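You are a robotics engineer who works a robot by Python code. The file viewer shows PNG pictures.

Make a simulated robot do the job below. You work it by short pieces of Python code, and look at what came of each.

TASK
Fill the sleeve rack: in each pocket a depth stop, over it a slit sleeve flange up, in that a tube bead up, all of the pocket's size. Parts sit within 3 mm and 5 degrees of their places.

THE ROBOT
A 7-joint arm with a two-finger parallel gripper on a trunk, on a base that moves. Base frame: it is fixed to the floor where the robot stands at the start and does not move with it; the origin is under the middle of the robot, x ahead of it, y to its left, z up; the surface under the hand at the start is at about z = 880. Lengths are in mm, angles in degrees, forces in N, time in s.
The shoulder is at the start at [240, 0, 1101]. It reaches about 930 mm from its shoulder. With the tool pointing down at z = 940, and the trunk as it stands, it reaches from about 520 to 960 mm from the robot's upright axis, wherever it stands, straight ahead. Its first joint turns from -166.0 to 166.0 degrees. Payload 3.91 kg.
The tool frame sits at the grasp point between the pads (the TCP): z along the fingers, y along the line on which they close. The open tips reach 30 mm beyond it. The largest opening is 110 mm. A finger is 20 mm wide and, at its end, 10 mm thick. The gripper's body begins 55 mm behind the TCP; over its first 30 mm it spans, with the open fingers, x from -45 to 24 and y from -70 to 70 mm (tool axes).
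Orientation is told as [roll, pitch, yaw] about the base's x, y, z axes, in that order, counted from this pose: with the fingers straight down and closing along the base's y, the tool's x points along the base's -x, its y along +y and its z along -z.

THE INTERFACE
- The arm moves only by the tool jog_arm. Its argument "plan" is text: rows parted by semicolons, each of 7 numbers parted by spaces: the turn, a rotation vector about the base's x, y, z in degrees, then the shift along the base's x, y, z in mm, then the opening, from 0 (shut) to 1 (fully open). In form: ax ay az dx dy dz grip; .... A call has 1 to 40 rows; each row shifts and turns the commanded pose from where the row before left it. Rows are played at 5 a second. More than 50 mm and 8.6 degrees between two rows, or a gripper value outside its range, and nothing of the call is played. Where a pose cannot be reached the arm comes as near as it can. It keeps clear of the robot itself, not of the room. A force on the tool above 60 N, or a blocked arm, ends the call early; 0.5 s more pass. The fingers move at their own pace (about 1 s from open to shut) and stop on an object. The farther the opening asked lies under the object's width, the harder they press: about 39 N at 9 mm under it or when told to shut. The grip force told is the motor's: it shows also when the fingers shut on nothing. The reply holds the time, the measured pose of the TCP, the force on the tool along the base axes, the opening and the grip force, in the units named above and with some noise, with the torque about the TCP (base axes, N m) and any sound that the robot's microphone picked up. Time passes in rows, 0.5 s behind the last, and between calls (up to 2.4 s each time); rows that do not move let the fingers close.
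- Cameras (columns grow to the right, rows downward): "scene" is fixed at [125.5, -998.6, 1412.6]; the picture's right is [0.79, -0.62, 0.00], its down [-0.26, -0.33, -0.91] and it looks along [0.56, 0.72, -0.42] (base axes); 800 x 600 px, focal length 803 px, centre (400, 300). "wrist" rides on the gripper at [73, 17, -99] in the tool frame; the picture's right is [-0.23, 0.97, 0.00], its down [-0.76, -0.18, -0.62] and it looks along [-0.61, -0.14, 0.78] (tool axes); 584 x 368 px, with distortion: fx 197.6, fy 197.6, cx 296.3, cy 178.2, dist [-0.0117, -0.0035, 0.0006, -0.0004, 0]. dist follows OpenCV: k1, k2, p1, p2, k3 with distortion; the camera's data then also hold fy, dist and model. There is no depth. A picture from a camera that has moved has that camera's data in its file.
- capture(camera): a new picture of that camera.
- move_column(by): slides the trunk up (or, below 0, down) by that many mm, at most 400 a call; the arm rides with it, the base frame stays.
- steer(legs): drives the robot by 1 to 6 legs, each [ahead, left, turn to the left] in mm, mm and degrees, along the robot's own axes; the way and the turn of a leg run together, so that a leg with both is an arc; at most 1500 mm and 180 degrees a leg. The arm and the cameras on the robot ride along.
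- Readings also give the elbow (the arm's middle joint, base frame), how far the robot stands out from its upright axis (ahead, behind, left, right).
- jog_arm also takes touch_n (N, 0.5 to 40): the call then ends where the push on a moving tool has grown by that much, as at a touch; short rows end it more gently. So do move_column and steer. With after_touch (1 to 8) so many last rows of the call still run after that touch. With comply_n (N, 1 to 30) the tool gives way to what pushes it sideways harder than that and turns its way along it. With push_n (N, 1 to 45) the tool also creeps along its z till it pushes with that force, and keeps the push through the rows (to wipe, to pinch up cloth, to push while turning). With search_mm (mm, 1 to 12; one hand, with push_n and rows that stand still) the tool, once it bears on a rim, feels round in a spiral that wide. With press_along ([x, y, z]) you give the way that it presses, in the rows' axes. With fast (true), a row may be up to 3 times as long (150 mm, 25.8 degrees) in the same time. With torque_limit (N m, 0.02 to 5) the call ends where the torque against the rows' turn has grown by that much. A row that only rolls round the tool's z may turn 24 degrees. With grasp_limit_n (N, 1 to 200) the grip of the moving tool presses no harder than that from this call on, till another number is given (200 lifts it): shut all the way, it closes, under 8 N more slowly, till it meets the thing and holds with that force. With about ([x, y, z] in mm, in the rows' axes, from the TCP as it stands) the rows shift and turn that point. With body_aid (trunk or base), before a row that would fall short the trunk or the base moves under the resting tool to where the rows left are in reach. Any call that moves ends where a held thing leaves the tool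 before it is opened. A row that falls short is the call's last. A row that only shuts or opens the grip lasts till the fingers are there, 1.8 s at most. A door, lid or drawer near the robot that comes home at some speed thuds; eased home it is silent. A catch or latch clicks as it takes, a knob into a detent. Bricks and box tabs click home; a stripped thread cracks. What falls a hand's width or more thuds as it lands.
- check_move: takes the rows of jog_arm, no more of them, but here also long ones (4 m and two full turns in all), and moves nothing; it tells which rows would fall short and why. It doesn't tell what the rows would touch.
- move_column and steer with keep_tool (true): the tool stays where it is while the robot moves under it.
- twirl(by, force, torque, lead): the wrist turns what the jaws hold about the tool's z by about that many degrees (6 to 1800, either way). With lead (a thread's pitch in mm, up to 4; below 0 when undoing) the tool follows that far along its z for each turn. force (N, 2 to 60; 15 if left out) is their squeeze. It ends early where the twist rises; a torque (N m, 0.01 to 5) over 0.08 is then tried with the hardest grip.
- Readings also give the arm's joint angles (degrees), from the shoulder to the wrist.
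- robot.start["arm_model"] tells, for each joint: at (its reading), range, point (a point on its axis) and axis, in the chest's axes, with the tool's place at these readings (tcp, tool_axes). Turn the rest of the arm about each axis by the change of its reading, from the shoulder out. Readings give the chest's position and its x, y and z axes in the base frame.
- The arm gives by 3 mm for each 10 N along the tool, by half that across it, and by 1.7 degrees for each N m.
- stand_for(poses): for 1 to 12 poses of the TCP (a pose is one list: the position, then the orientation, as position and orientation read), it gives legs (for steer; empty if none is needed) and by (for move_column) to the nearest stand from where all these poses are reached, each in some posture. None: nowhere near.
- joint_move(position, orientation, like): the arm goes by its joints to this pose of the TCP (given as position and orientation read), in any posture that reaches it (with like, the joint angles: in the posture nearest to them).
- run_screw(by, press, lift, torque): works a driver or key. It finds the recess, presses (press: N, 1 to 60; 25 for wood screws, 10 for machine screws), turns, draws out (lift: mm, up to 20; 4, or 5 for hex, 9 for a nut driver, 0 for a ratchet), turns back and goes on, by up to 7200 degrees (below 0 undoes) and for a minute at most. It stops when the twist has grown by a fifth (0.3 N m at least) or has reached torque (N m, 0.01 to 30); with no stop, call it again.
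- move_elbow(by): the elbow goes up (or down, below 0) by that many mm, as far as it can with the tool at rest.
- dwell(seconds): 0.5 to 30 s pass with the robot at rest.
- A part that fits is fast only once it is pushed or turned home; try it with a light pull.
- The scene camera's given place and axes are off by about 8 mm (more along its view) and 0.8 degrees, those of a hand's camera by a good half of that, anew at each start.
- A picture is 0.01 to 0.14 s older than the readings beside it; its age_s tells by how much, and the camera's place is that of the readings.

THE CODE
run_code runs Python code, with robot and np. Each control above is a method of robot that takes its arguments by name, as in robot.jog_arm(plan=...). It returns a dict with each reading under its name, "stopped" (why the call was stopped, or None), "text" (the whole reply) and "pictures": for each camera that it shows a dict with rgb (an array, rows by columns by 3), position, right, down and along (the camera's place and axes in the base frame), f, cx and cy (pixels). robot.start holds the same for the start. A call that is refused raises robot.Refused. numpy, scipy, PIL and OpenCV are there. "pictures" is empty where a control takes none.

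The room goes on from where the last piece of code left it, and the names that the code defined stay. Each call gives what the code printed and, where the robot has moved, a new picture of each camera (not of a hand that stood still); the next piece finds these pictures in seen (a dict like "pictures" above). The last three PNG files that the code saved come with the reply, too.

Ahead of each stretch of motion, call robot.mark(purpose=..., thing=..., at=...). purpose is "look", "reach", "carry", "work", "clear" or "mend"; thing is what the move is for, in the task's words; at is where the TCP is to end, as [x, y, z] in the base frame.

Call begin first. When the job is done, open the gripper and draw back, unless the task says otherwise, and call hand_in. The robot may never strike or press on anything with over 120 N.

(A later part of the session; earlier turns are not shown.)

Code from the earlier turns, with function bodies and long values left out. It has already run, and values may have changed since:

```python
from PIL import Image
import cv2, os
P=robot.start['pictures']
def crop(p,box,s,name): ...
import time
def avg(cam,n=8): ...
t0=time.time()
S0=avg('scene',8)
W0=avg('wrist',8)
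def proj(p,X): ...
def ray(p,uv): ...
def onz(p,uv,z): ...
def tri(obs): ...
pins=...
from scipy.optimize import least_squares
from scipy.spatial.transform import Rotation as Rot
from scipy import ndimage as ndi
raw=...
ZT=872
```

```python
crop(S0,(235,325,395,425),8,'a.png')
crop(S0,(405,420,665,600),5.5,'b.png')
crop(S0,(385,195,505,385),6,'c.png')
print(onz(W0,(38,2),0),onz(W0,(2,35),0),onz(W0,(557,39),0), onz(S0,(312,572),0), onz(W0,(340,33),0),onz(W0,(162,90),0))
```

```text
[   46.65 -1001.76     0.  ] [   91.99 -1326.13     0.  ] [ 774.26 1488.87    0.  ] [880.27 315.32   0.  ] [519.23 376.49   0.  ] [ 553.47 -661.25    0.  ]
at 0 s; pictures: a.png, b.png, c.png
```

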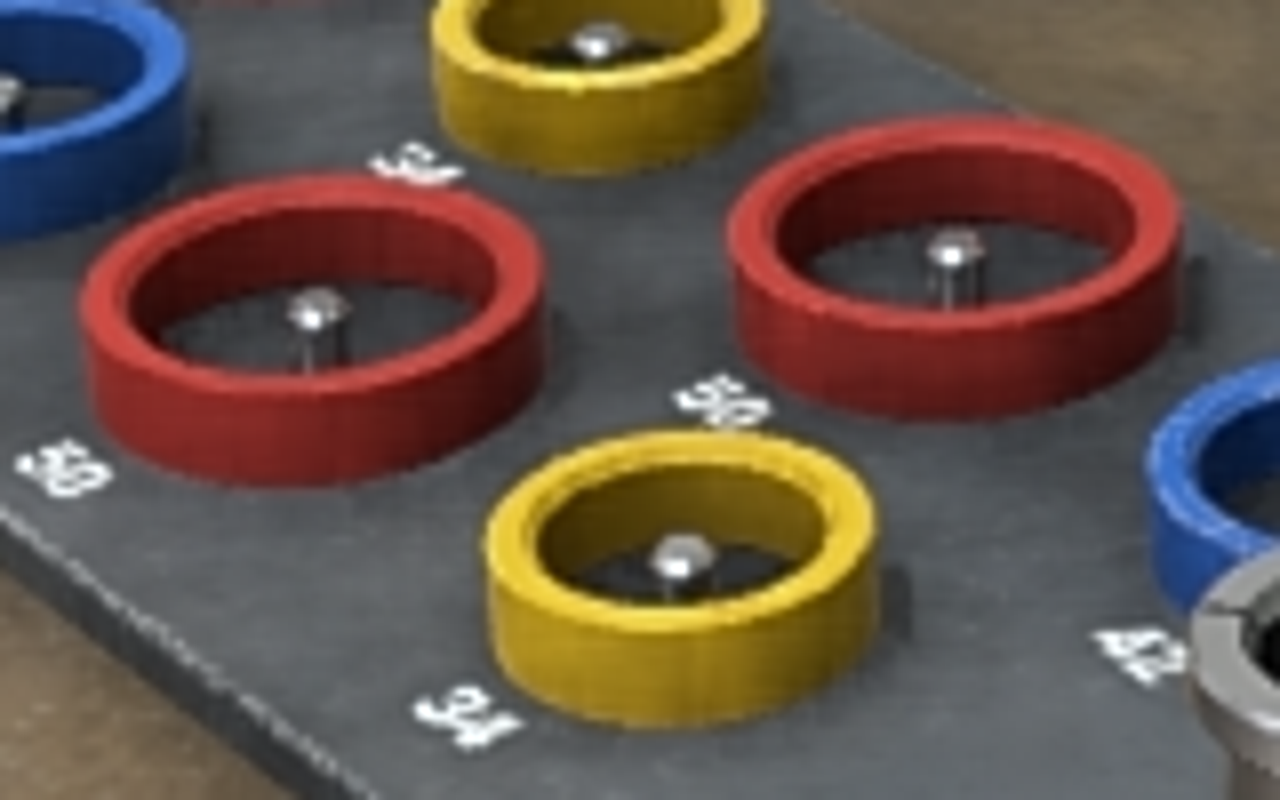

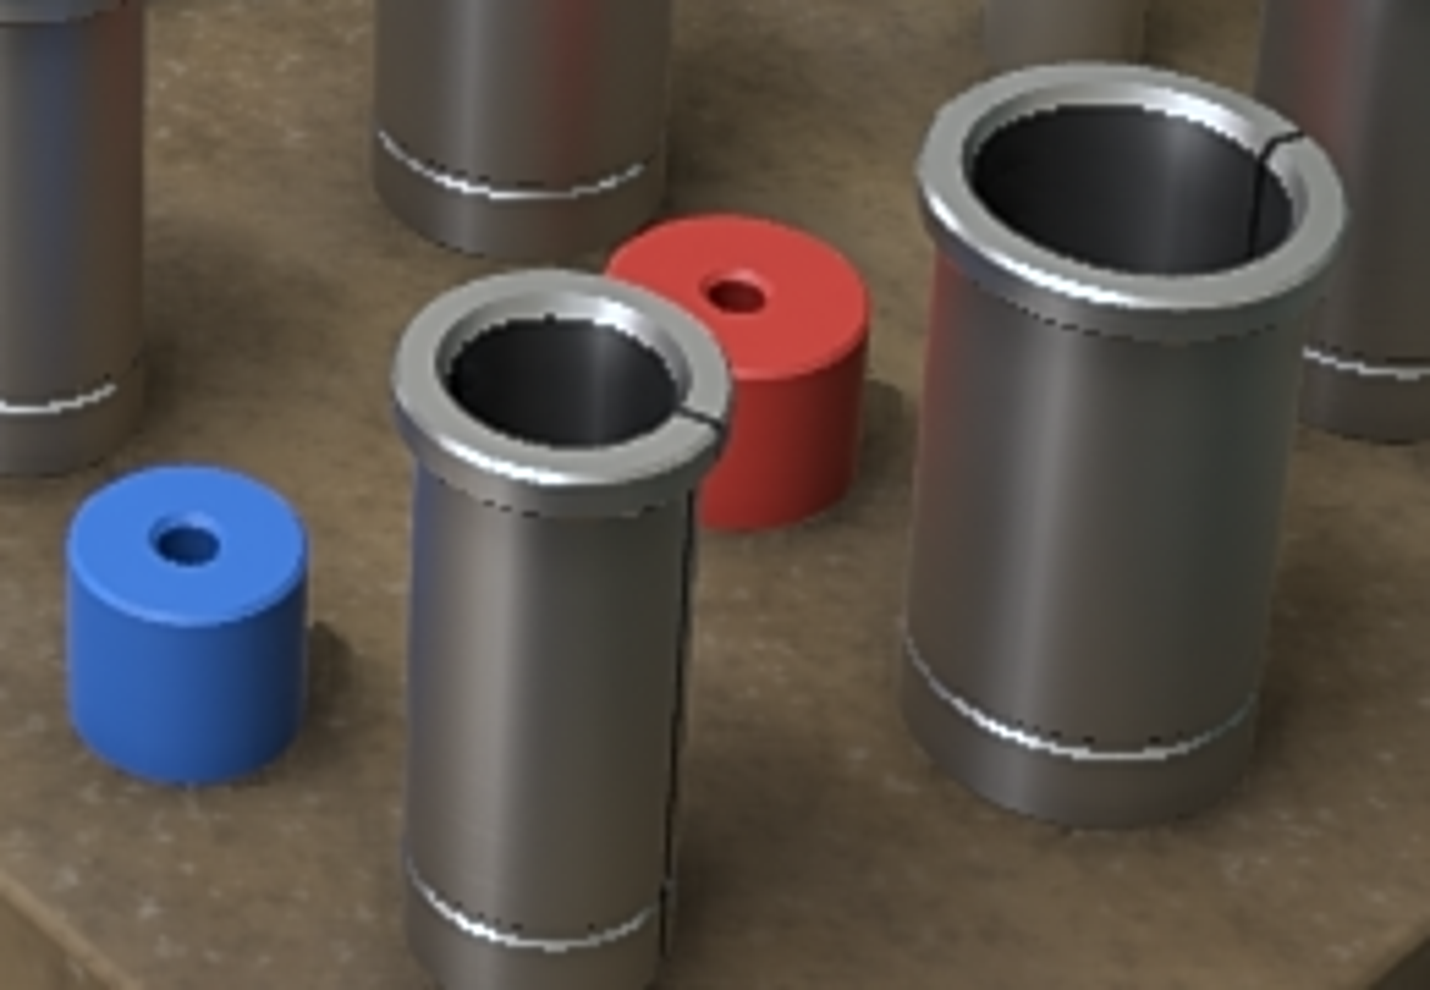

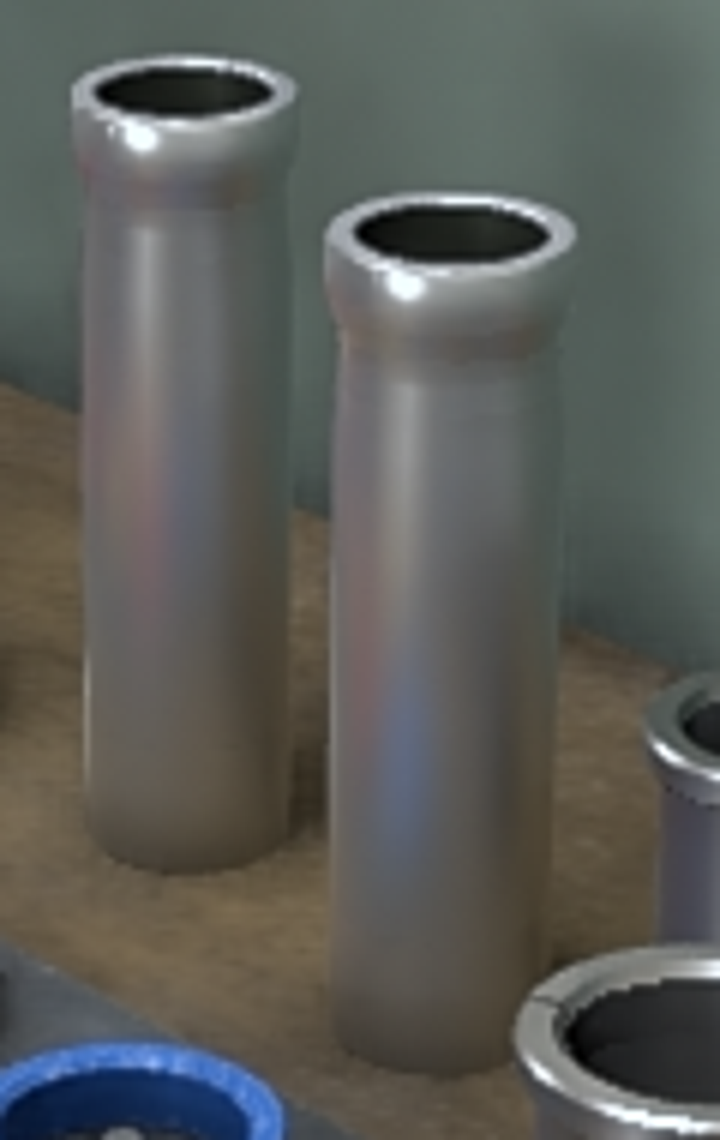

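```python
SIZE={'T1':42,'T2':42,'T3':50,'T4':34,'T5':50,'T6':50,'T7':34,'S1':50,'S2':42,'S3':50,'S4':34,'S5':34,'S6':50,'S7':42,
'Db1':42,'Db2':42,'Dr1':50,'Dr2':50,'Dr3':50,'Dy1':34,'Dy2':34,'PB1':42,'PR1':50,'PY1':34,'PR2':50,'PY2':34,'PR3':50,'PB2':42}
Q={}
for c in 'sw':
    for i in range(6): Q[f'{c}{i}']=0.
Q.update(zt=875,plate=10,ringh=18,pinh=14,Dh=34,Sh=110,Th34=150,Th42=170,Th50=190)
init={'T1':(541,160),'T2':(632,164),'T3':(789,0),'T4':(781,-80),'T5':(801,-172),'T6':(786,-285),'T7':(810,-510),'S1':(726,162),'S2':(800,-380),'S3':(687,-464),'S4':(559,-461),'S5':(540,-625),'S6':(652,-640),'S7':(775,-615),
'Db1':(649,105),'Db2':(529,-543),'Dr1':(752,82),'Dr2':(656,-554),'Dr3':(860,-590),'Dy1':(810,160),'Dy2':(830,80),'PB1':(572,-55),'PR1':(576,-160),'PY1':(579,-265),'PR2':(662,1),'PY2':(665,-104),'PR3':(669,-209),'PB2':(672,-314)}
for k,v in init.items(): Q[k+'x'],Q[k+'y']=map(float,v)
def corr(p,c):
    M=np.stack([p['right'],p['down'],p['along']],1)
    U,_,V=np.linalg.svd(M);M=U@V
    q=dict(p);q['position']=p['position']+M@np.array(c[:3])
    M2=M@Rot.from_rotvec(np.radians(c[3:])).as_matrix()
    q['right'],q['down'],q['along']=M2.T
    return q
def cal(p,Qx=None):
    Qx=Qx or Q;c='w' if 'dist' in p else 's'
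    return corr(p,[Qx[f'{c}{i}'] for i in range(6)])
def topz(k,q):
    if k[0]=='T': return q['zt']+q[f'Th{SIZE[k]}']
    if k[0]=='S': return q['zt']+q['Sh']
    if k[0]=='D': return q['zt']+q['Dh']
    return q['zt']+q['plate']+q['pinh']
sT={k:np.array(v[0])/2 for k,v in raw.items()}
sT['Dr3']=np.array((1366,849))/2;sT['Dy2']=np.array((667,520))/2
for k,v in {'PB1':(338,267),'PR1':(499,374),'PY1':(681,498),'PR2':(483,149),'PY2':(640,241),'PR3':(818,344),'PB2':(1022,463)}.items(): sT[k]=np.array(v)/4+(150,270)
wT={'P'+k:np.array(v[1]) for k,v in pins.items() if k!='c1'}
wT.update({'T1':np.array((679,303))/4+(150,100),'Db1':np.array((578,322))/4+(150,100),'Dr1':np.array((576,462))/4+(150,100)})
for k,v in {'Dr2':(126,570),'S3':(161,677),'S7':(127,753),'T7':(235,822),'S2':(387,743)}.items(): wT[k]=np.array(v)/3.5+(0,60)
T0=np.array([502.4,157.1,1088.7])
def solve(fun,names,**kw):
    def f(x):
        q=dict(Q);q.update(zip(names,x));return fun(q)
    r=least_squares(f,[Q[n] for n in names],**kw)
    Q.update(zip(names,map(float,r.x)))
    try: sd=np.sqrt(np.diag(np.linalg.inv(r.jac.T@r.jac)))
    except: sd=np.zeros(len(names))
    return r,dict(zip(names,sd))
def f0(q):
    s=cal(S0,q);w=cal(W0,q);R=[]
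    for k,uv in sT.items(): R+=list((proj(s,[q[k+'x'],q[k+'y'],topz(k,q)])-uv)/.5)
    for k,uv in wT.items(): R+=list((proj(w,[q[k+'x'],q[k+'y'],topz(k,q)])-uv)/.5)
    for k,v in raw.items():
        if v[2] is None: continue
        r=SIZE[k]/2+{'T':0,'S':4.7,'D':-.6}[k[0]]
        a=np.linspace(0,2*np.pi,90);C=np.stack([q[k+'x']+r*np.cos(a),q[k+'y']+r*np.sin(a),a*0+q['zt']],1)
        R.append((proj(s,C)[:,1].max()-v[2][1]/2)/.7)
    R+=list(((proj(s,T0+np.array([[-10,-65,0],[10,-65,0],[-10,55,0],[10,55,0]]))-np.array([[692,1188],[774,1173],[503,1086],[584,1074]])/6)/.6).ravel())
    R+=list(((proj(w,T0+np.array([[-10,-55,0],[10,-55,0],[-10,55,0],[10,55,0]]))-np.array([[225,152.5],[235.5,171.5],[376.5,120.5],[376.8,145.5]]))/1.).ravel())
    R+=[q['s0']/6,q['s1']/6,q['s2']/10,q['s3']/.6,q['s4']/.6,q['s5']/.6,q['w0']/3,q['w1']/3,q['w2']/5,q['w3']/.4,q['w4']/.4,q['w5']/.4]
    return np.array(R)
names=[n for n in Q if n not in('ringh','plate')]
r,sd=solve(f0,names)
print(r.cost,len(r.fun),len(names));print({n:(round(Q[n],2),round(sd[n],2)) for n in names})
```

```text
13.63644285808745 127 75
{'s0': (0.7, np.float64(4.24)), 's1': (-0.16, np.float64(2.57)), 's2': (8.46, np.float64(8.06)), 's3': (0.5, np.float64(0.14)), 's4': (0.49, np.float64(0.2)), 's5': (0.95, np.float64(0.16)), 'w0': (-1.14, np.float64(0.63)), 'w1': (0.51, np.float64(0.65)), 'w2': (0.6, np.float64(0.91)), 'w3': (-0.45, np.float64(0.18)), 'w4': (-0.34, np.float64(0.19)), 'w5': (0.13, np.float64(0.17)), 'zt': (882.13, np.float64(1.74)), 'pinh': (12.43, np.float64(0.68)), 'Dh': (33.89, np.float64(0.61)), 'Sh': (107.8, np.float64(1.03)), 'Th34': (147.99, np.float64(1.36)), 'Th42': (166.94, np.float64(1.43)), 'Th50': (188.1, np.float64(1.55)), 'T1x': (563.6, np.float64(0.8)), 'T1y': (165.97, np.float64(0.67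)), 'T2x': (656.05, np.float64(1.72)), 'T2y': (171.15, np.float64(2.48)), 'T3x': (805.13, np.float64(2.61)), 'T3y': (-2.12, np.float64(2.92)), 'T4x': (795.75, np.float64(2.51)), 'T4y': (-81.96, np.float64(2.85)), 'T5x': (810.36, np.float64(2.78)), 'T5y': (-176.2, np.float64(3.29)), 'T6x': (790.5, np.float64(2.8)), 'T6y': (-287.94, np.float64(3.64)), 'T7x': (811.49, np.float64(3.1)), 'T7y': (-508.28, np.float64(4.68)), 'S1x': (749.48, np.float64(2.21)), 'S1y': (165.88, np.float64(2.61)), 'S2x': (793.72, np.float64(2.71)), 'S2y': (-388.02, np.float64(3.92)), 'S3x': (689.25, np.float64(2.44)), 'S3y': (-467.07, np.float64(4.23)), 'S4x': (564.35, np.float64(2.1)), 'S4y': (-462.18, np.float64(4.11)), 'S5x': (542.2, np.float64(2.57)), 'S5y': (-616.99, np.float64(5.0)), 'S6x': (649.83, np.float64(2.8)), 'S6y': (-640.27, np.float64(5.25)), 'S7x': (770.18, np.float64(3.22)), 'S7y': (-614.21, np.float64(5.25)), 'Db1x': (670.56, np.float64(1.48)), 'Db1y': (110.57, np.float64(1.26)), 'Db2x': (532.02, np.float64(2.35)), 'Db2y': (-542.59, np.float64(4.54)), 'Dr1x': (772.24, np.float64(2.12)), 'Dr1y': (84.09, np.float64(1.65)), 'Dr2x': (656.1, np.float64(2.65)), 'Dr2y': (-554.55, np.float64(4.73)), 'Dr3x': (845.61, np.float64(3.95)), 'Dr3y': (-596.17, np.float64(5.28)), 'Dy1x': (823.43, np.float64(2.97)), 'Dy1y': (178.34, np.float64(3.18)), 'Dy2x': (836.53, np.float64(3.04)), 'Dy2y': (73.42, np.float64(3.05)), 'PB1x': (577.93, np.float64(1.21)), 'PB1y': (-57.2, np.float64(1.61)), 'PR1x': (580.93, np.float64(1.42)), 'PR1y': (-161.72, np.float64(2.17)), 'PY1x': (582.78, np.float64(1.68)), 'PY1y': (-266.69, np.float64(2.8)), 'PR2x': (668.39, np.float64(1.54)), 'PR2y': (-2.78, np.float64(1.58)), 'PY2x': (670.29, np.float64(1.9)), 'PY2y': (-108.63, np.float64(2.45)), 'PR3x': (673.4, np.float64(1.86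)), 'PR3y': (-212.56, np.float64(2.65)), 'PB2x': (675.55, np.float64(2.09)), 'PB2y': (-317.54, np.float64(3.27))}
at 0 s; pictures: none, as the robot has not moved
```

```python
Q.update(Pro=11.5,Pri=5.3,Pch=2.,Dro=-.6,Dhole=4.4,Dch=1.5,Sro=4.7,Sri=.5,Sfl=9.,Sft=7.,Sch=2.5,Schz=3.,Sgz=15.,Tro=0.,Tri=-4.,Tb=1.,pinr=4.,plate=10.)
def prof(k,q):
    """height, circles (r,z,mode), side lines (r,z0,z1), solid (zs,rout),(zs,rin)"""
    s=SIZE[k]/2;c=k[0]
    if c=='P':
        h=q['ringh'];ro=s+q['Pro'];ri=s+q['Pri'];ch=q['Pch']
        return h,[(ro,h,'a'),(ro,0,'a'),(ri,h-ch,'a'),(ri,0,'a')],[(ro,2,h-2)],([0,h],[ro,ro]),([0,h-ch,h],[ri,ri,ri+ch])
    if c=='D':
        h=q['Dh'];ro=s+q['Dro'];ri=q['Dhole'];ch=q['Dch']
        return h,[(ro-.4,h-.4,'a'),(ro-.3,0.3,'a'),(ri,h-ch,'a')],[(ro,3,h-3)],([0,1,h-1,h],[ro-1,ro,ro,ro-1]),([0,h-ch,h],[ri,ri,ri+ch])
    if c=='S':
        h=q['Sh'];ro=s+q['Sro'];ri=s+q['Sri'];rf=s+q['Sfl'];ft=q['Sft']
        return h,[(rf-.5,h-.5,'far'),(ri,h-q['Schz'],'a'),(ro-.3,.3,'a')],[(ro,3,h-ft-3)],([0,1,h-ft,h-ft+.1,h-1.2,h],[ro-1,ro,ro,rf,rf,rf-1.2]),([0,h-q['Schz'],h],[ri,ri,ri+q['Sch']])
    h=q[f'Th{SIZE[k]}'];ro=s+q['Tro'];ri=s+q.get(f'Tri{SIZE[k]}',-4);rb=s+q['Tb']
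    return h,[(rb-.5,h-.5,'far'),(ri,h,'a'),(ro-.3,.3,'a')],[(ro,3,h-50)],([0,1,h-40,h-22,h-12,h-1.2,h],[ro-1,ro,ro,ro-2,rb,rb,rb-1.2]),([0,h],[ri,ri])
Q.update(Tri34=-4.,Tri42=-4.,Tri50=-4.)
def toolR(ori): return Rot.from_euler('xyz',ori,degrees=True).as_matrix()@np.diag([-1.,1,-1])
LOC={k:'table' for k in SIZE}   # 'table', pocket name, or ('held',tag)
def frame(k,q,v):
    """base centre and axes of part k in view v"""
    l=v['loc'][k]
    if k[0]=='P': return np.array([q[k+'x'],q[k+'y'],q['zt']+q['plate']]),np.eye(3)
    if l=='table': return np.array([q[k+'x'],q[k+'y'],q['zt']]),np.eye(3)
    if l=='held':
        R=v['R']@np.diag([-1.,1,-1])
        R2=R@Rot.from_rotvec(np.radians([q[k+'hrx'],q[k+'hry'],0])).as_matrix()
        top=v['pos']+R@np.array([q[k+'hx'],q[k+'hy'],q[k+'hz']])
        return top-R2[:,2]*prof(k,q)[0],R2
    return np.array([q[l+'x']+q.get(k+'px',0),q[l+'y']+q.get(k+'py',0),q['zt']+q['plate']+(q['Dh'] if k[0]=='T' else 0)+q.get(k+'pz',0)]),np.eye(3)
def contour_pts(k,q,v,cam,idx,par):
    C,R=frame(k,q,v);h,cs,ls,_,_=prof(k,q)
    c=R.T@(cam['position']-C)
    rr=np.array([x[0] for x in cs]+[x[0] for x in ls for _ in (0,1)]);nc=len(cs)
    zz=np.array([x[1] for x in cs]+[0]*(2*len(ls)))
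    r=rr[idx];isl=idx>=nc
    ang=np.where(isl,np.arctan2(c[1],c[0])+np.where((idx-nc)%2==0,1,-1)*np.arccos(np.clip(r/np.hypot(c[0],c[1]),-1,1)),par)
    z=np.where(isl,par,zz[idx])
    L=np.stack([r*np.cos(ang),r*np.sin(ang),z],1)
    T=np.where(isl[:,None],np.array([0,0,1.]),np.stack([-np.sin(ang),np.cos(ang),0*ang],1))
    return C+L@R.T,T@R.T
def gboxes(w,m=0):
    h=w/2
    B=[((-10,h,6),(10,h+10,30)),((-10,-h-10,6),(10,-h,30)),((-10,h,-45),(10,h+16,8)),((-10,-h-16,-45),(10,-h,8)),
       ((-13,h-2,-60),(13,h+19,-42)),((-13,-h-19,-60),(13,-h+2,-42)),((-26,-72,-105),(26,72,-55)),((-45,-50,-100),(-24,50,-62)),((-42,-42,-250),(42,42,-100))]
    return [(np.array(a)-m,np.array(b)+m) for a,b in B]
def hitbox(O,X,lo,hi):
    d=X-O;d=np.where(abs(d)<1e-9,1e-9,d);t1=(lo-O)/d;t2=(hi-O)/d
    a=np.minimum(t1,t2).max(1);b=np.maximum(t1,t2).min(1)
    return (a<b)&(b>0)&(a<1)
def visible(k,X,q,v,cam):
    O=cam['position'];ok=np.ones(len(X),bool)
    Ot=v['R'].T@(O-v['pos']);Xt=(X-v['pos'])@v['R']
    wr='dist' in cam
    bs=gboxes(v['w'],1.2 if wr else 3)
    if wr: bs=bs[:6]
    else: bs=bs+[(np.array([20,-5,-135]),np.array([100,40,-80]))]
    for lo,hi in bs: ok&=~hitbox(Ot,Xt,lo,hi)
    if wr:
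        uv=proj(cam,X)
        ok&=np.array([cv2.pointPolygonTest(BODY,(float(a),float(b)),True)<-3 for a,b in uv])
    D=O-X;Ln=np.linalg.norm(D,axis=1);D=D/Ln[:,None]
    for j in v['loc']:
        if v['loc'][j] is None: continue
        C,R=frame(j,q,v);h,_,_,(zo,ro),(zi,ri)=prof(j,q)
        x=(X-C)@R;d=D@R;m=-.25 if j==k else (1.5 if wr else 2.5)
        a=d[:,0]**2+d[:,1]**2+1e-9;b=(x[:,0]*d[:,0]+x[:,1]*d[:,1]);c=x[:,0]**2+x[:,1]**2-(max(ro)+3)**2
        disc=b*b-a*c;sq=np.sqrt(np.maximum(disc,0))
        t0=np.maximum((-b-sq)/a,0);t1=np.minimum(np.minimum((-b+sq)/a,Ln),(h+3-x[:,2])/np.maximum(d[:,2],1e-3))
        s=np.where(ok&(disc>0)&(t1>t0))[0]
        if not len(s): continue
        t=t0[s,None]+(t1-t0)[s,None]*np.linspace(0,1,90)**1.5
        Pp=x[s,None]+t[...,None]*d[s,None];r=np.hypot(Pp[...,0],Pp[...,1]);z=Pp[...,2]
        ins=(z>-m)&(z<h+m)&(r<np.interp(z,zo,ro)+m)&(r>np.interp(z,zi,ri)-m)
        if j[0]=='P': ins|=(z<q['pinh']+3)&(r<6.5)
        ok[s[ins.any(1)]]=False
    return ok
BODY=np.array([[73,368],[118,292],[140,250],[148,236],[214,229],[410,199],[462,190],[480,184],[521,238],[512,257],[584,335],[584,368]],np.float32)
def mkview(p,r,tag):
    v=dict(p=p,pos=np.array(r['position'],float),R=toolR(r['orientation']),w=r['grip_width'],loc=dict(LOC),tag=tag,E={})
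    im=p.get('rgbf',p['rgb']).astype(np.float32)
    v['im']=[ndi.spline_filter(im[...,c],3) for c in range(3)]
    for i in range(6): Q[f'{tag}_{i}']=0.
    return v
def vcam(v,q):
    c=cal(v['p'],q)
    return c
def vcamo(v,q,k):
    c=cal(v['p'],q)
    if 'dist' in c and v['loc'][k]!='held': c=corr(c,[q[f"{v['tag']}_{i}"] for i in range(6)])
    return c
def find_edges(v,keys=None,win=2.5,thr=6):
    for k in keys or v['loc']:
        v['E'].pop(k,None)
        if v['loc'][k] is None: continue
        cam=vcamo(v,Q,k);H,W=v['im'][0].shape
        C,R=frame(k,Q,v);h,cs,ls,_,_=prof(k,Q);c=R.T@(cam['position']-C)
        sc=cam['f']/max(np.linalg.norm(c-[0,0,h/2]),60)
        idx=[];par=[]
        for i,(r,z,m) in enumerate(cs):
            n=int(np.clip(2*np.pi*r*sc/2.,10,70));a=np.arange(n)*2*np.pi/n
            if m=='far': a=a[(c[0]*np.cos(a)+c[1]*np.sin(a))<r]
            idx+=[i]*len(a);par+=list(a)
        for i,(r,z0,z1) in enumerate(ls):
            if np.hypot(c[0],c[1])<r+8: continue
            z=np.linspace(z0,z1,int(np.clip((z1-z0)*sc*np.hypot(c[0],c[1])/np.linalg.norm(c)/3.,2,22)))
            for s in (0,1): idx+=[len(cs)+2*i+s]*len(z);par+=list(z)
        idx=np.array(idx);par=np.array(par)
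        X,T=contour_pts(k,Q,v,cam,idx,par)
        d=X-cam['position'];dep=d@cam['along'];uv=proj(cam,X)
        ok=(dep>.45*np.linalg.norm(d,axis=1))&(uv[:,0]>4)&(uv[:,0]<W-4)&(uv[:,1]>4)&(uv[:,1]<H-4)
        if ok.sum()<4: continue
        idx,par,X,T,uv=[a[ok] for a in(idx,par,X,T,uv)]
        ok=visible(k,X,Q,v,cam)
        if ok.sum()<4: continue
        idx,par,X,T,uv=[a[ok] for a in(idx,par,X,T,uv)]
        t=proj(cam,X+.1*T)-uv;t/=np.linalg.norm(t,axis=1,keepdims=True)+1e-12;n=np.stack([-t[:,1],t[:,0]],1)
        s=np.arange(-win-1,win+1.01,.25)
        I=0
        for o in(-.7,0,.7):
            pts=uv[:,None]+s[None,:,None]*n[:,None]+o*t[:,None]-.5
            I=I+np.stack([ndi.map_coordinates(ch,[pts[...,1],pts[...,0]],order=3,prefilter=False,mode='nearest') for ch in v['im']],-1)/3
        G=I[:,4:]-I[:,:-4];s2=s[2:-2]
        Gm=G.mean(-1,keepdims=True);g=np.sqrt(Gm[...,0]**2+3*((G-Gm)**2).mean(-1))
        pk=(g[:,1:-1]>=g[:,:-2])&(g[:,1:-1]>g[:,2:])
        sc_=np.where(pk,g[:,1:-1]*np.exp(-.5*(s2[1:-1]/(win*.7))**2),0);j=sc_.argmax(1)+1;ii=np.arange(len(j))
        a,b,c_=g[ii,j-1],g[ii,j],g[ii,j+1];off=s2[j]+.25*.5*(a-c_)/np.minimum(a-2*b+c_,-1e-6)
        ok=(sc_.max(1)>0)&(b>thr)
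        if ok.sum()<4: continue
        v['E'][k]=dict(idx=idx[ok],par=par[ok],uv=(uv+off[:,None]*n)[ok],n=n[ok],wt=np.clip(b[ok]/30,.3,1))
def eres(v,k,q,cam=None):
    e=v['E'][k];cam=cam or vcamo(v,q,k)
    X,_=contour_pts(k,q,v,cam,e['idx'],e['par'])
    return ((proj(cam,X)-e['uv'])*e['n']).sum(1)
def show(v,name,box=None,s=3):
    rgb=v['p']['rgb'];box=box or (0,0,rgb.shape[1],rgb.shape[0])
    im=np.array(Image.fromarray(rgb).crop(box).resize((int((box[2]-box[0])*s),int((box[3]-box[1])*s)),Image.BICUBIC))
    for k,e in v['E'].items():
        cam=vcamo(v,Q,k);X,_=contour_pts(k,Q,v,cam,e['idx'],e['par'])
        for a,b in zip((proj(cam,X)-box[:2])*s,(e['uv']-box[:2])*s):
            cv2.circle(im,(int(b[0]),int(b[1])),1,(255,0,255),-1);cv2.circle(im,(int(a[0]),int(a[1])),1,(0,255,0),-1)
    Image.fromarray(im).save(name)
Q['plate']=9.;Q['pinh']=13.5;Q['ringh']=17.5
vS=mkview(S0,robot.start,'vS');vW=mkview(W0,robot.start,'v0')
find_edges(vS);find_edges(vW)
show(vS,'a.png',(120,170,720,600),2.6);show(vW,'b.png',(0,90,360,310),4)
# gripper shape from the wrist picture, on the plane tool x=+10 / +24
def ontool(v,uv,x):
    c=cal(v['p']);O=v['R'].T@(c['position']-v['pos']);d=v['R'].T@ray(c,np.array(uv,float));return O+d*(x-O[0])/d[0]
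for uv,x in [((906,85),10),((964,70),10),((1025,143),10),((1078,142),10),((1140,210),10),((1285,340),10),((1310,340),13),((1180,360),13),((1394,415),13),((1255,368),24),((1476,548),24)]: print(uv,ontool(vW,np.array(uv)/4+(150,100),x))
for uv,x in [((140,252),24),((118,294),24),((508,257),24),((530,272),24)]: print(uv,ontool(vW,uv,x))
```

```text
(906, 85) [10.   54.29 27.47]
(964, 70) [10.   63.86 28.43]
(1025, 143) [10.   62.95  2.93]
(1078, 142) [10.   68.89  0.59]
(1140, 210) [ 10.    68.09 -16.58]
(1285, 340) [ 10.    69.12 -40.45]
(1310, 340) [ 13.    68.39 -43.62]
(1180, 360) [ 13.    57.35 -43.51]
(1394, 415) [ 13.    68.71 -53.01]
(1255, 368) [ 24.    53.85 -55.2 ]
(1476, 548) [ 24.    56.38 -70.99]
(140, 252) [ 24.   -53.35 -59.94]
(118, 294) [ 24.   -51.17 -74.01]
(508, 257) [ 24.    50.97 -75.16]
(530, 272) [ 24.    52.58 -78.72]
at 0 s; pictures: a.png, b.png
```

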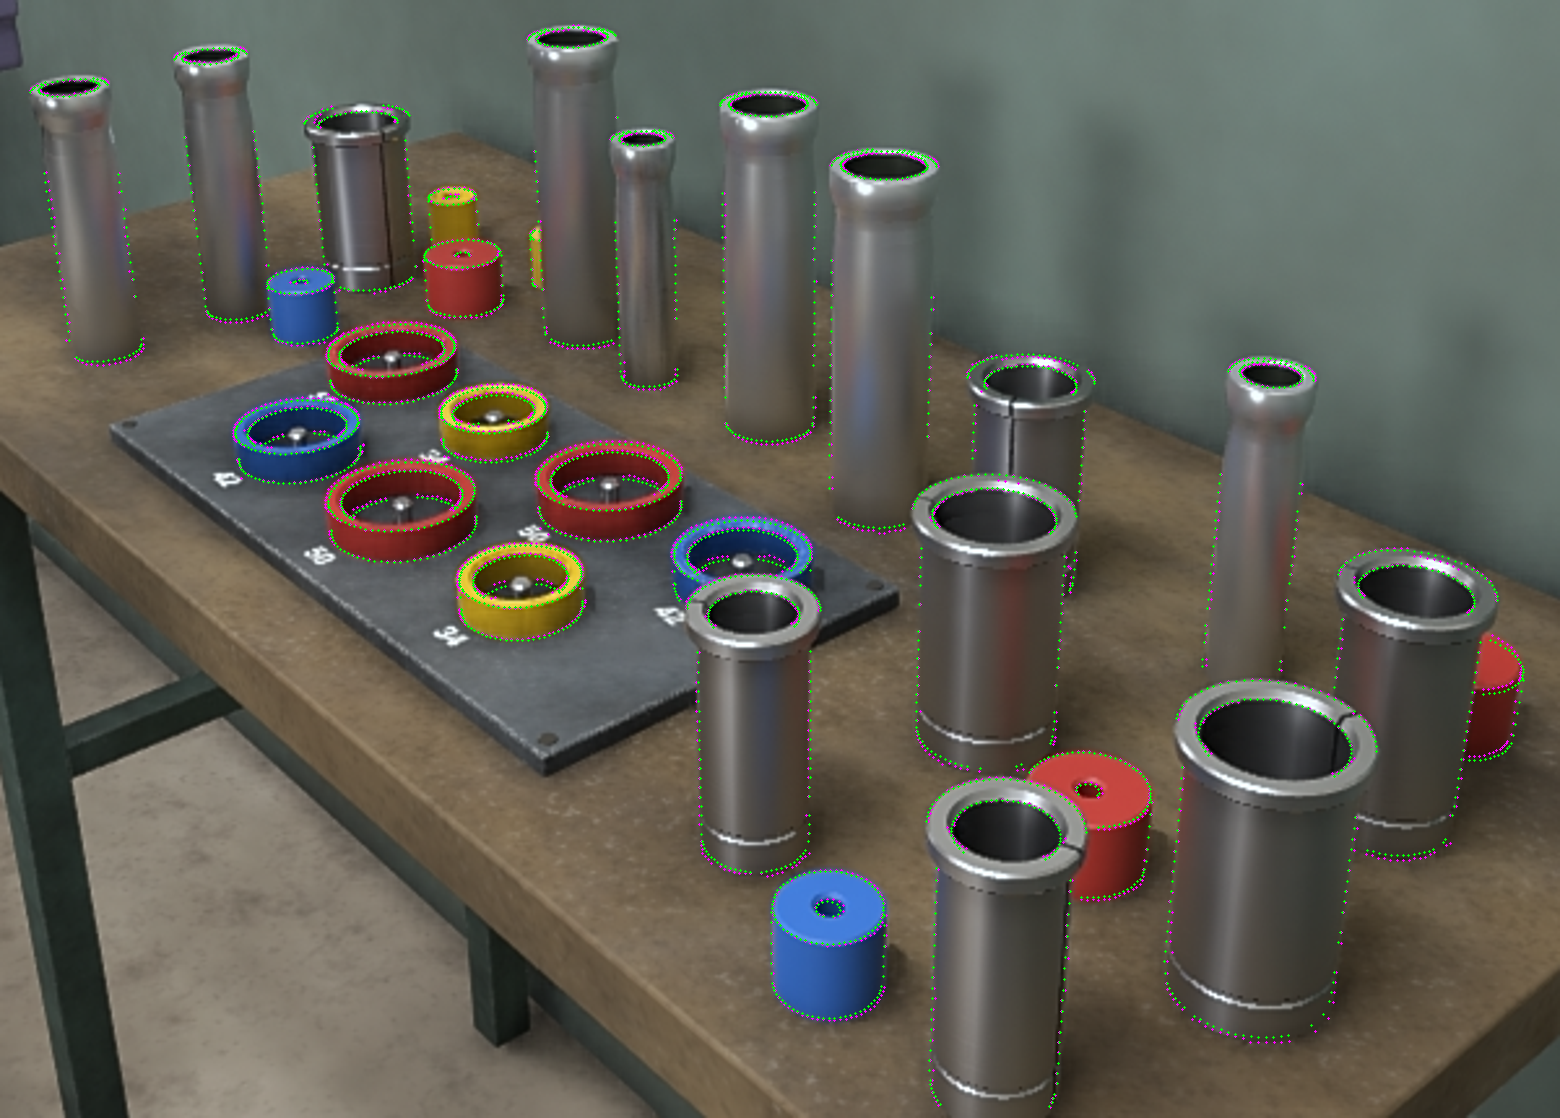

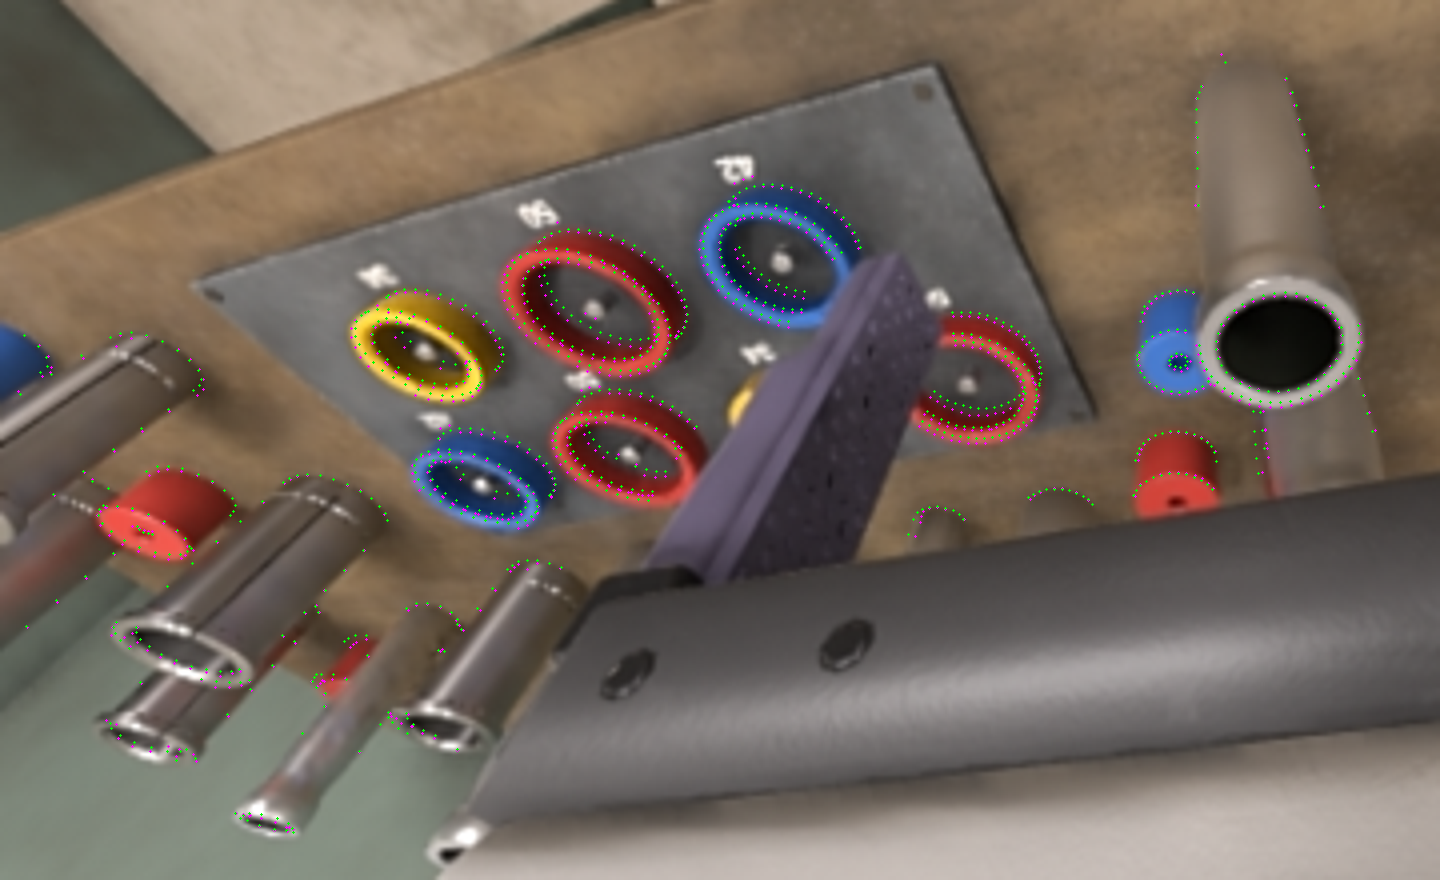

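```python
class Rec(dict):
    def __init__(s,*a): super().__init__(*a);s.used=set()
    def __getitem__(s,k): s.used.add(k);return dict.__getitem__(s,k)
    def get(s,k,d=None): s.used.add(k);return dict.get(s,k,d)
PRI={'s0':(0,6),'s1':(0,6),'s2':(0,10),'s3':(0,.6),'s4':(0,.6),'s5':(0,.6),'w0':(0,3),'w1':(0,3),'w2':(0,5),'w3':(0,.4),'w4':(0,.4),'w5':(0,.4)}
def prior(n):
    if n in PRI: return PRI[n]
    if '_' in n: return (0,.25 if int(n[-1])<3 else .07)
    if n[-3:] in('hrx','hry'): return (0,.5)
    if n[-2:] in('px','py','pz'): return (0,.5)
    return None
def gn(blocks,free,iters=4,verbose=False):
    """blocks: (fun(q)->normalised residuals, robust scale or None, weight)"""
    deps=[]
    for f,_,_ in blocks:
        q=Rec(Q);f(q);deps.append([n for n in q.used if n in Q and free(n)])
    names=sorted(set(sum(deps,[])));ix={n:i for i,n in enumerate(names)};N=len(names)
    x0={n:Q[n] for n in names}
    for it in range(iters):
        H=np.zeros((N,N));g=np.zeros(N);cost=0
        for (f,rs,wt),dp in zip(blocks,deps):
            if not dp: continue
            r=f(Q);J=np.zeros((len(r),len(dp)))
            for i,n in enumerate(dp):
                o=Q[n];Q[n]=o+1e-3;J[:,i]=(f(Q)-r)/1e-3;Q[n]=o
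            w=wt*(1/(1+(r/rs)**2) if rs else np.ones(len(r)))
            ii=[ix[n] for n in dp];H[np.ix_(ii,ii)]+=J.T@(w[:,None]*J);g[ii]+=J.T@(w*r);cost+=(w*r*r).sum()
        for n in names:
            m,s=prior(n) or (x0[n],10.)
            H[ix[n],ix[n]]+=1/s**2;g[ix[n]]+=(Q[n]-m)/s**2
        d=-np.linalg.solve(H,g)
        for n in names: Q[n]+=float(d[ix[n]])
        if verbose: print(it,round(cost,1),abs(d).max().round(2))
    return dict(zip(names,map(float,np.sqrt(np.diag(np.linalg.inv(H))))))
def eblocks(views,keys=None):
    B=[]
    for v in views:
        for k,e in v['E'].items():
            if keys and k not in keys: continue
            n=len(e['idx'])
            B.append((lambda q,v=v,k=k:eres(v,k,q)/.35,1.3,e['wt']**2*min(1,30/n)*v.get('wt',1)))
    return B
def fingers_blk(q):
    s=cal(S0,q);w=cal(W0,q);T=T0+[0,0,q['tipz']]
    a=((proj(s,T+np.array([[-10,-65,0],[10,-65,0],[-10,55,0],[10,55,0]]))-np.array([[692,1188],[774,1173],[503,1086],[584,1074]])/6)/.8).ravel()
    b=((proj(w,T+np.array([[-10,-55,0],[10,-55,0],[-10,55,0],[10,55,0]]))-np.array([[225,152.5],[235.5,171.5],[376.5,120.5],[376.8,145.5]]))/1.2).ravel()
    return np.r_[a,b]
Q['tipz']=0.;PRI['tipz']=(0,1.)
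for n in('Pch','Dch','Schz','Dhole'): PRI[n]=(Q[n],1.)
FIX={'Sft','Sch','pinh'}
VIEWS=[vS,vW];EXTRA=[(fingers_blk,None,1)]
def pr(sd,f=lambda n:True): print(' '.join(f'{n}={Q[n]:.2f}({sd[n]:.2f})' for n in sd if f(n)))
for win in(2.5,2,1.5):
    for v in VIEWS: find_edges(v,win=win)
    sd=gn(eblocks(VIEWS)+EXTRA,lambda n:n not in FIX,4)
pr(sd)
for v in VIEWS: print({k:round(float(np.median(abs(eres(v,k,Q)))),2) for k in v['E']})
show(vS,'a.png',(120,170,720,600),2.6)
def drawmap(name='m.png',extra=None):
    s=1.3;im=np.full((760,1500,3),255,np.uint8)
    f=lambda x,y:(int((370-y)*s),int((980-x)*s))
    v=dict(loc=LOC)
    for k in SIZE:
        if LOC[k]=='held': continue
        C,_=frame(k,Q,v);r=max(prof(k,Q)[3][1]);col={34:(200,170,0),42:(0,80,220),50:(220,30,30)}[SIZE[k]]
        cv2.circle(im,f(*C[:2]),int(r*s),col,2);p=f(*C[:2]);cv2.putText(im,k,(p[0]-17,p[1]+5),0,.55,(0,0,0),1)
    if extra: extra(im,f)
    Image.fromarray(im).save(name)
drawmap()
```

```text
Db1x=671.09(0.71) Db1y=111.80(0.68) Db2x=533.33(1.74) Db2y=-541.61(2.04) Dch=0.71(0.16) Dh=34.61(0.17) Dhole=5.12(0.13) Dr1x=771.86(0.96) Dr1y=85.66(0.89) Dr2x=656.56(1.80) Dr2y=-553.57(2.12) Dr3x=848.44(2.08) Dr3y=-591.14(2.40) Dro=-0.30(0.09) Dy1x=824.49(1.16) Dy1y=182.56(1.10) Dy2x=838.66(1.24) Dy2y=77.46(1.34) PB1x=577.65(0.68) PB1y=-57.18(0.78) PB2x=675.60(1.28) PB2y=-316.56(1.49) PR1x=580.21(0.88) PR1y=-161.88(1.02) PR2x=668.20(0.75) PR2y=-2.90(0.78) PR3x=673.11(1.06) PR3y=-211.98(1.22) PY1x=582.60(1.10) PY1y=-266.41(1.29) PY2x=670.54(0.89) PY2y=-107.36(1.00) Pch=1.68(0.11) Pri=4.97(0.11) Pro=12.48(0.11) S1x=749.59(0.96) S1y=168.47(1.02) S2x=794.35(1.58) S2y=-386.41(1.81) S3x=688.80(1.62) S3y=-466.69(1.91) S4x=564.47(1.55) S4y=-460.79(1.84) S5x=543.06(1.92) S5y=-615.92(2.26) S6x=649.91(2.00) S6y=-639.37(2.35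) S7x=769.98(2.03) S7y=-612.83(2.37) Schz=3.45(0.17) Sfl=8.62(0.17) Sh=109.46(0.38) Sri=0.08(0.10) Sro=4.70(0.11) T1x=563.71(0.53) T1y=165.95(0.54) T2x=655.98(0.73) T2y=172.29(0.72) T3x=803.66(1.10) T3y=-2.50(1.17) T4x=795.42(1.14) T4y=-81.36(1.21) T5x=809.38(1.30) T5y=-176.44(1.43) T6x=789.54(1.43) T6y=-288.34(1.63) T7x=810.98(1.84) T7y=-507.63(2.13) Tb=1.92(0.14) Th34=148.65(0.48) Th42=168.66(0.54) Th50=188.93(0.60) Tri34=-4.96(0.17) Tri42=-4.52(0.13) Tri50=-5.09(0.17) Tro=-0.13(0.12) plate=12.46(0.20) ringh=16.58(0.14) s0=2.21(3.07) s1=0.93(1.35) s2=11.83(3.57) s3=0.55(0.04) s4=0.37(0.14) s5=0.98(0.07) tipz=-0.02(0.95) v0_0=0.01(0.25) v0_1=0.04(0.24) v0_2=-0.04(0.25) v0_3=-0.01(0.07) v0_4=-0.01(0.07) v0_5=0.02(0.07) w0=-1.49(0.56) w1=1.30(0.73) w2=0.00(1.05) w3=-0.16(0.09) w4=-0.24(0.12) w5=0.18(0.13) zt=880.69(1.28)
{'T1': 0.3, 'T2': 0.2, 'T3': 0.18, 'T4': 0.18, 'T5': 0.18, 'T6': 0.15, 'T7': 0.26, 'S1': 0.17, 'S2': 0.21, 'S3': 0.17, 'S4': 0.16, 'S5': 0.19, 'S6': 0.17, 'S7': 0.19, 'Db1': 0.2, 'Db2': 0.16, 'Dr1': 0.22, 'Dr2': 0.22, 'Dr3': 0.22, 'Dy1': 0.27, 'Dy2': 0.09, 'PB1': 0.13, 'PR1': 0.13, 'PY1': 0.13, 'PR2': 0.16, 'PY2': 0.11, 'PR3': 0.13, 'PB2': 0.12}
{'T1': 0.14, 'T2': 0.08, 'T3': 0.19, 'T4': 0.1, 'T7': 0.15, 'S1': 1.84, 'S2': 0.21, 'S3': 0.13, 'S4': 0.2, 'S6': 0.12, 'S7': 0.1, 'Db1': 0.13, 'Db2': 0.08, 'Dr1': 0.25, 'Dr2': 0.32, 'Dr3': 0.22, 'PB1': 0.09, 'PR1': 0.12, 'PY1': 0.13, 'PR2': 0.16, 'PR3': 0.15, 'PB2': 0.15}
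at 0 s; pictures: a.png, m.png
```

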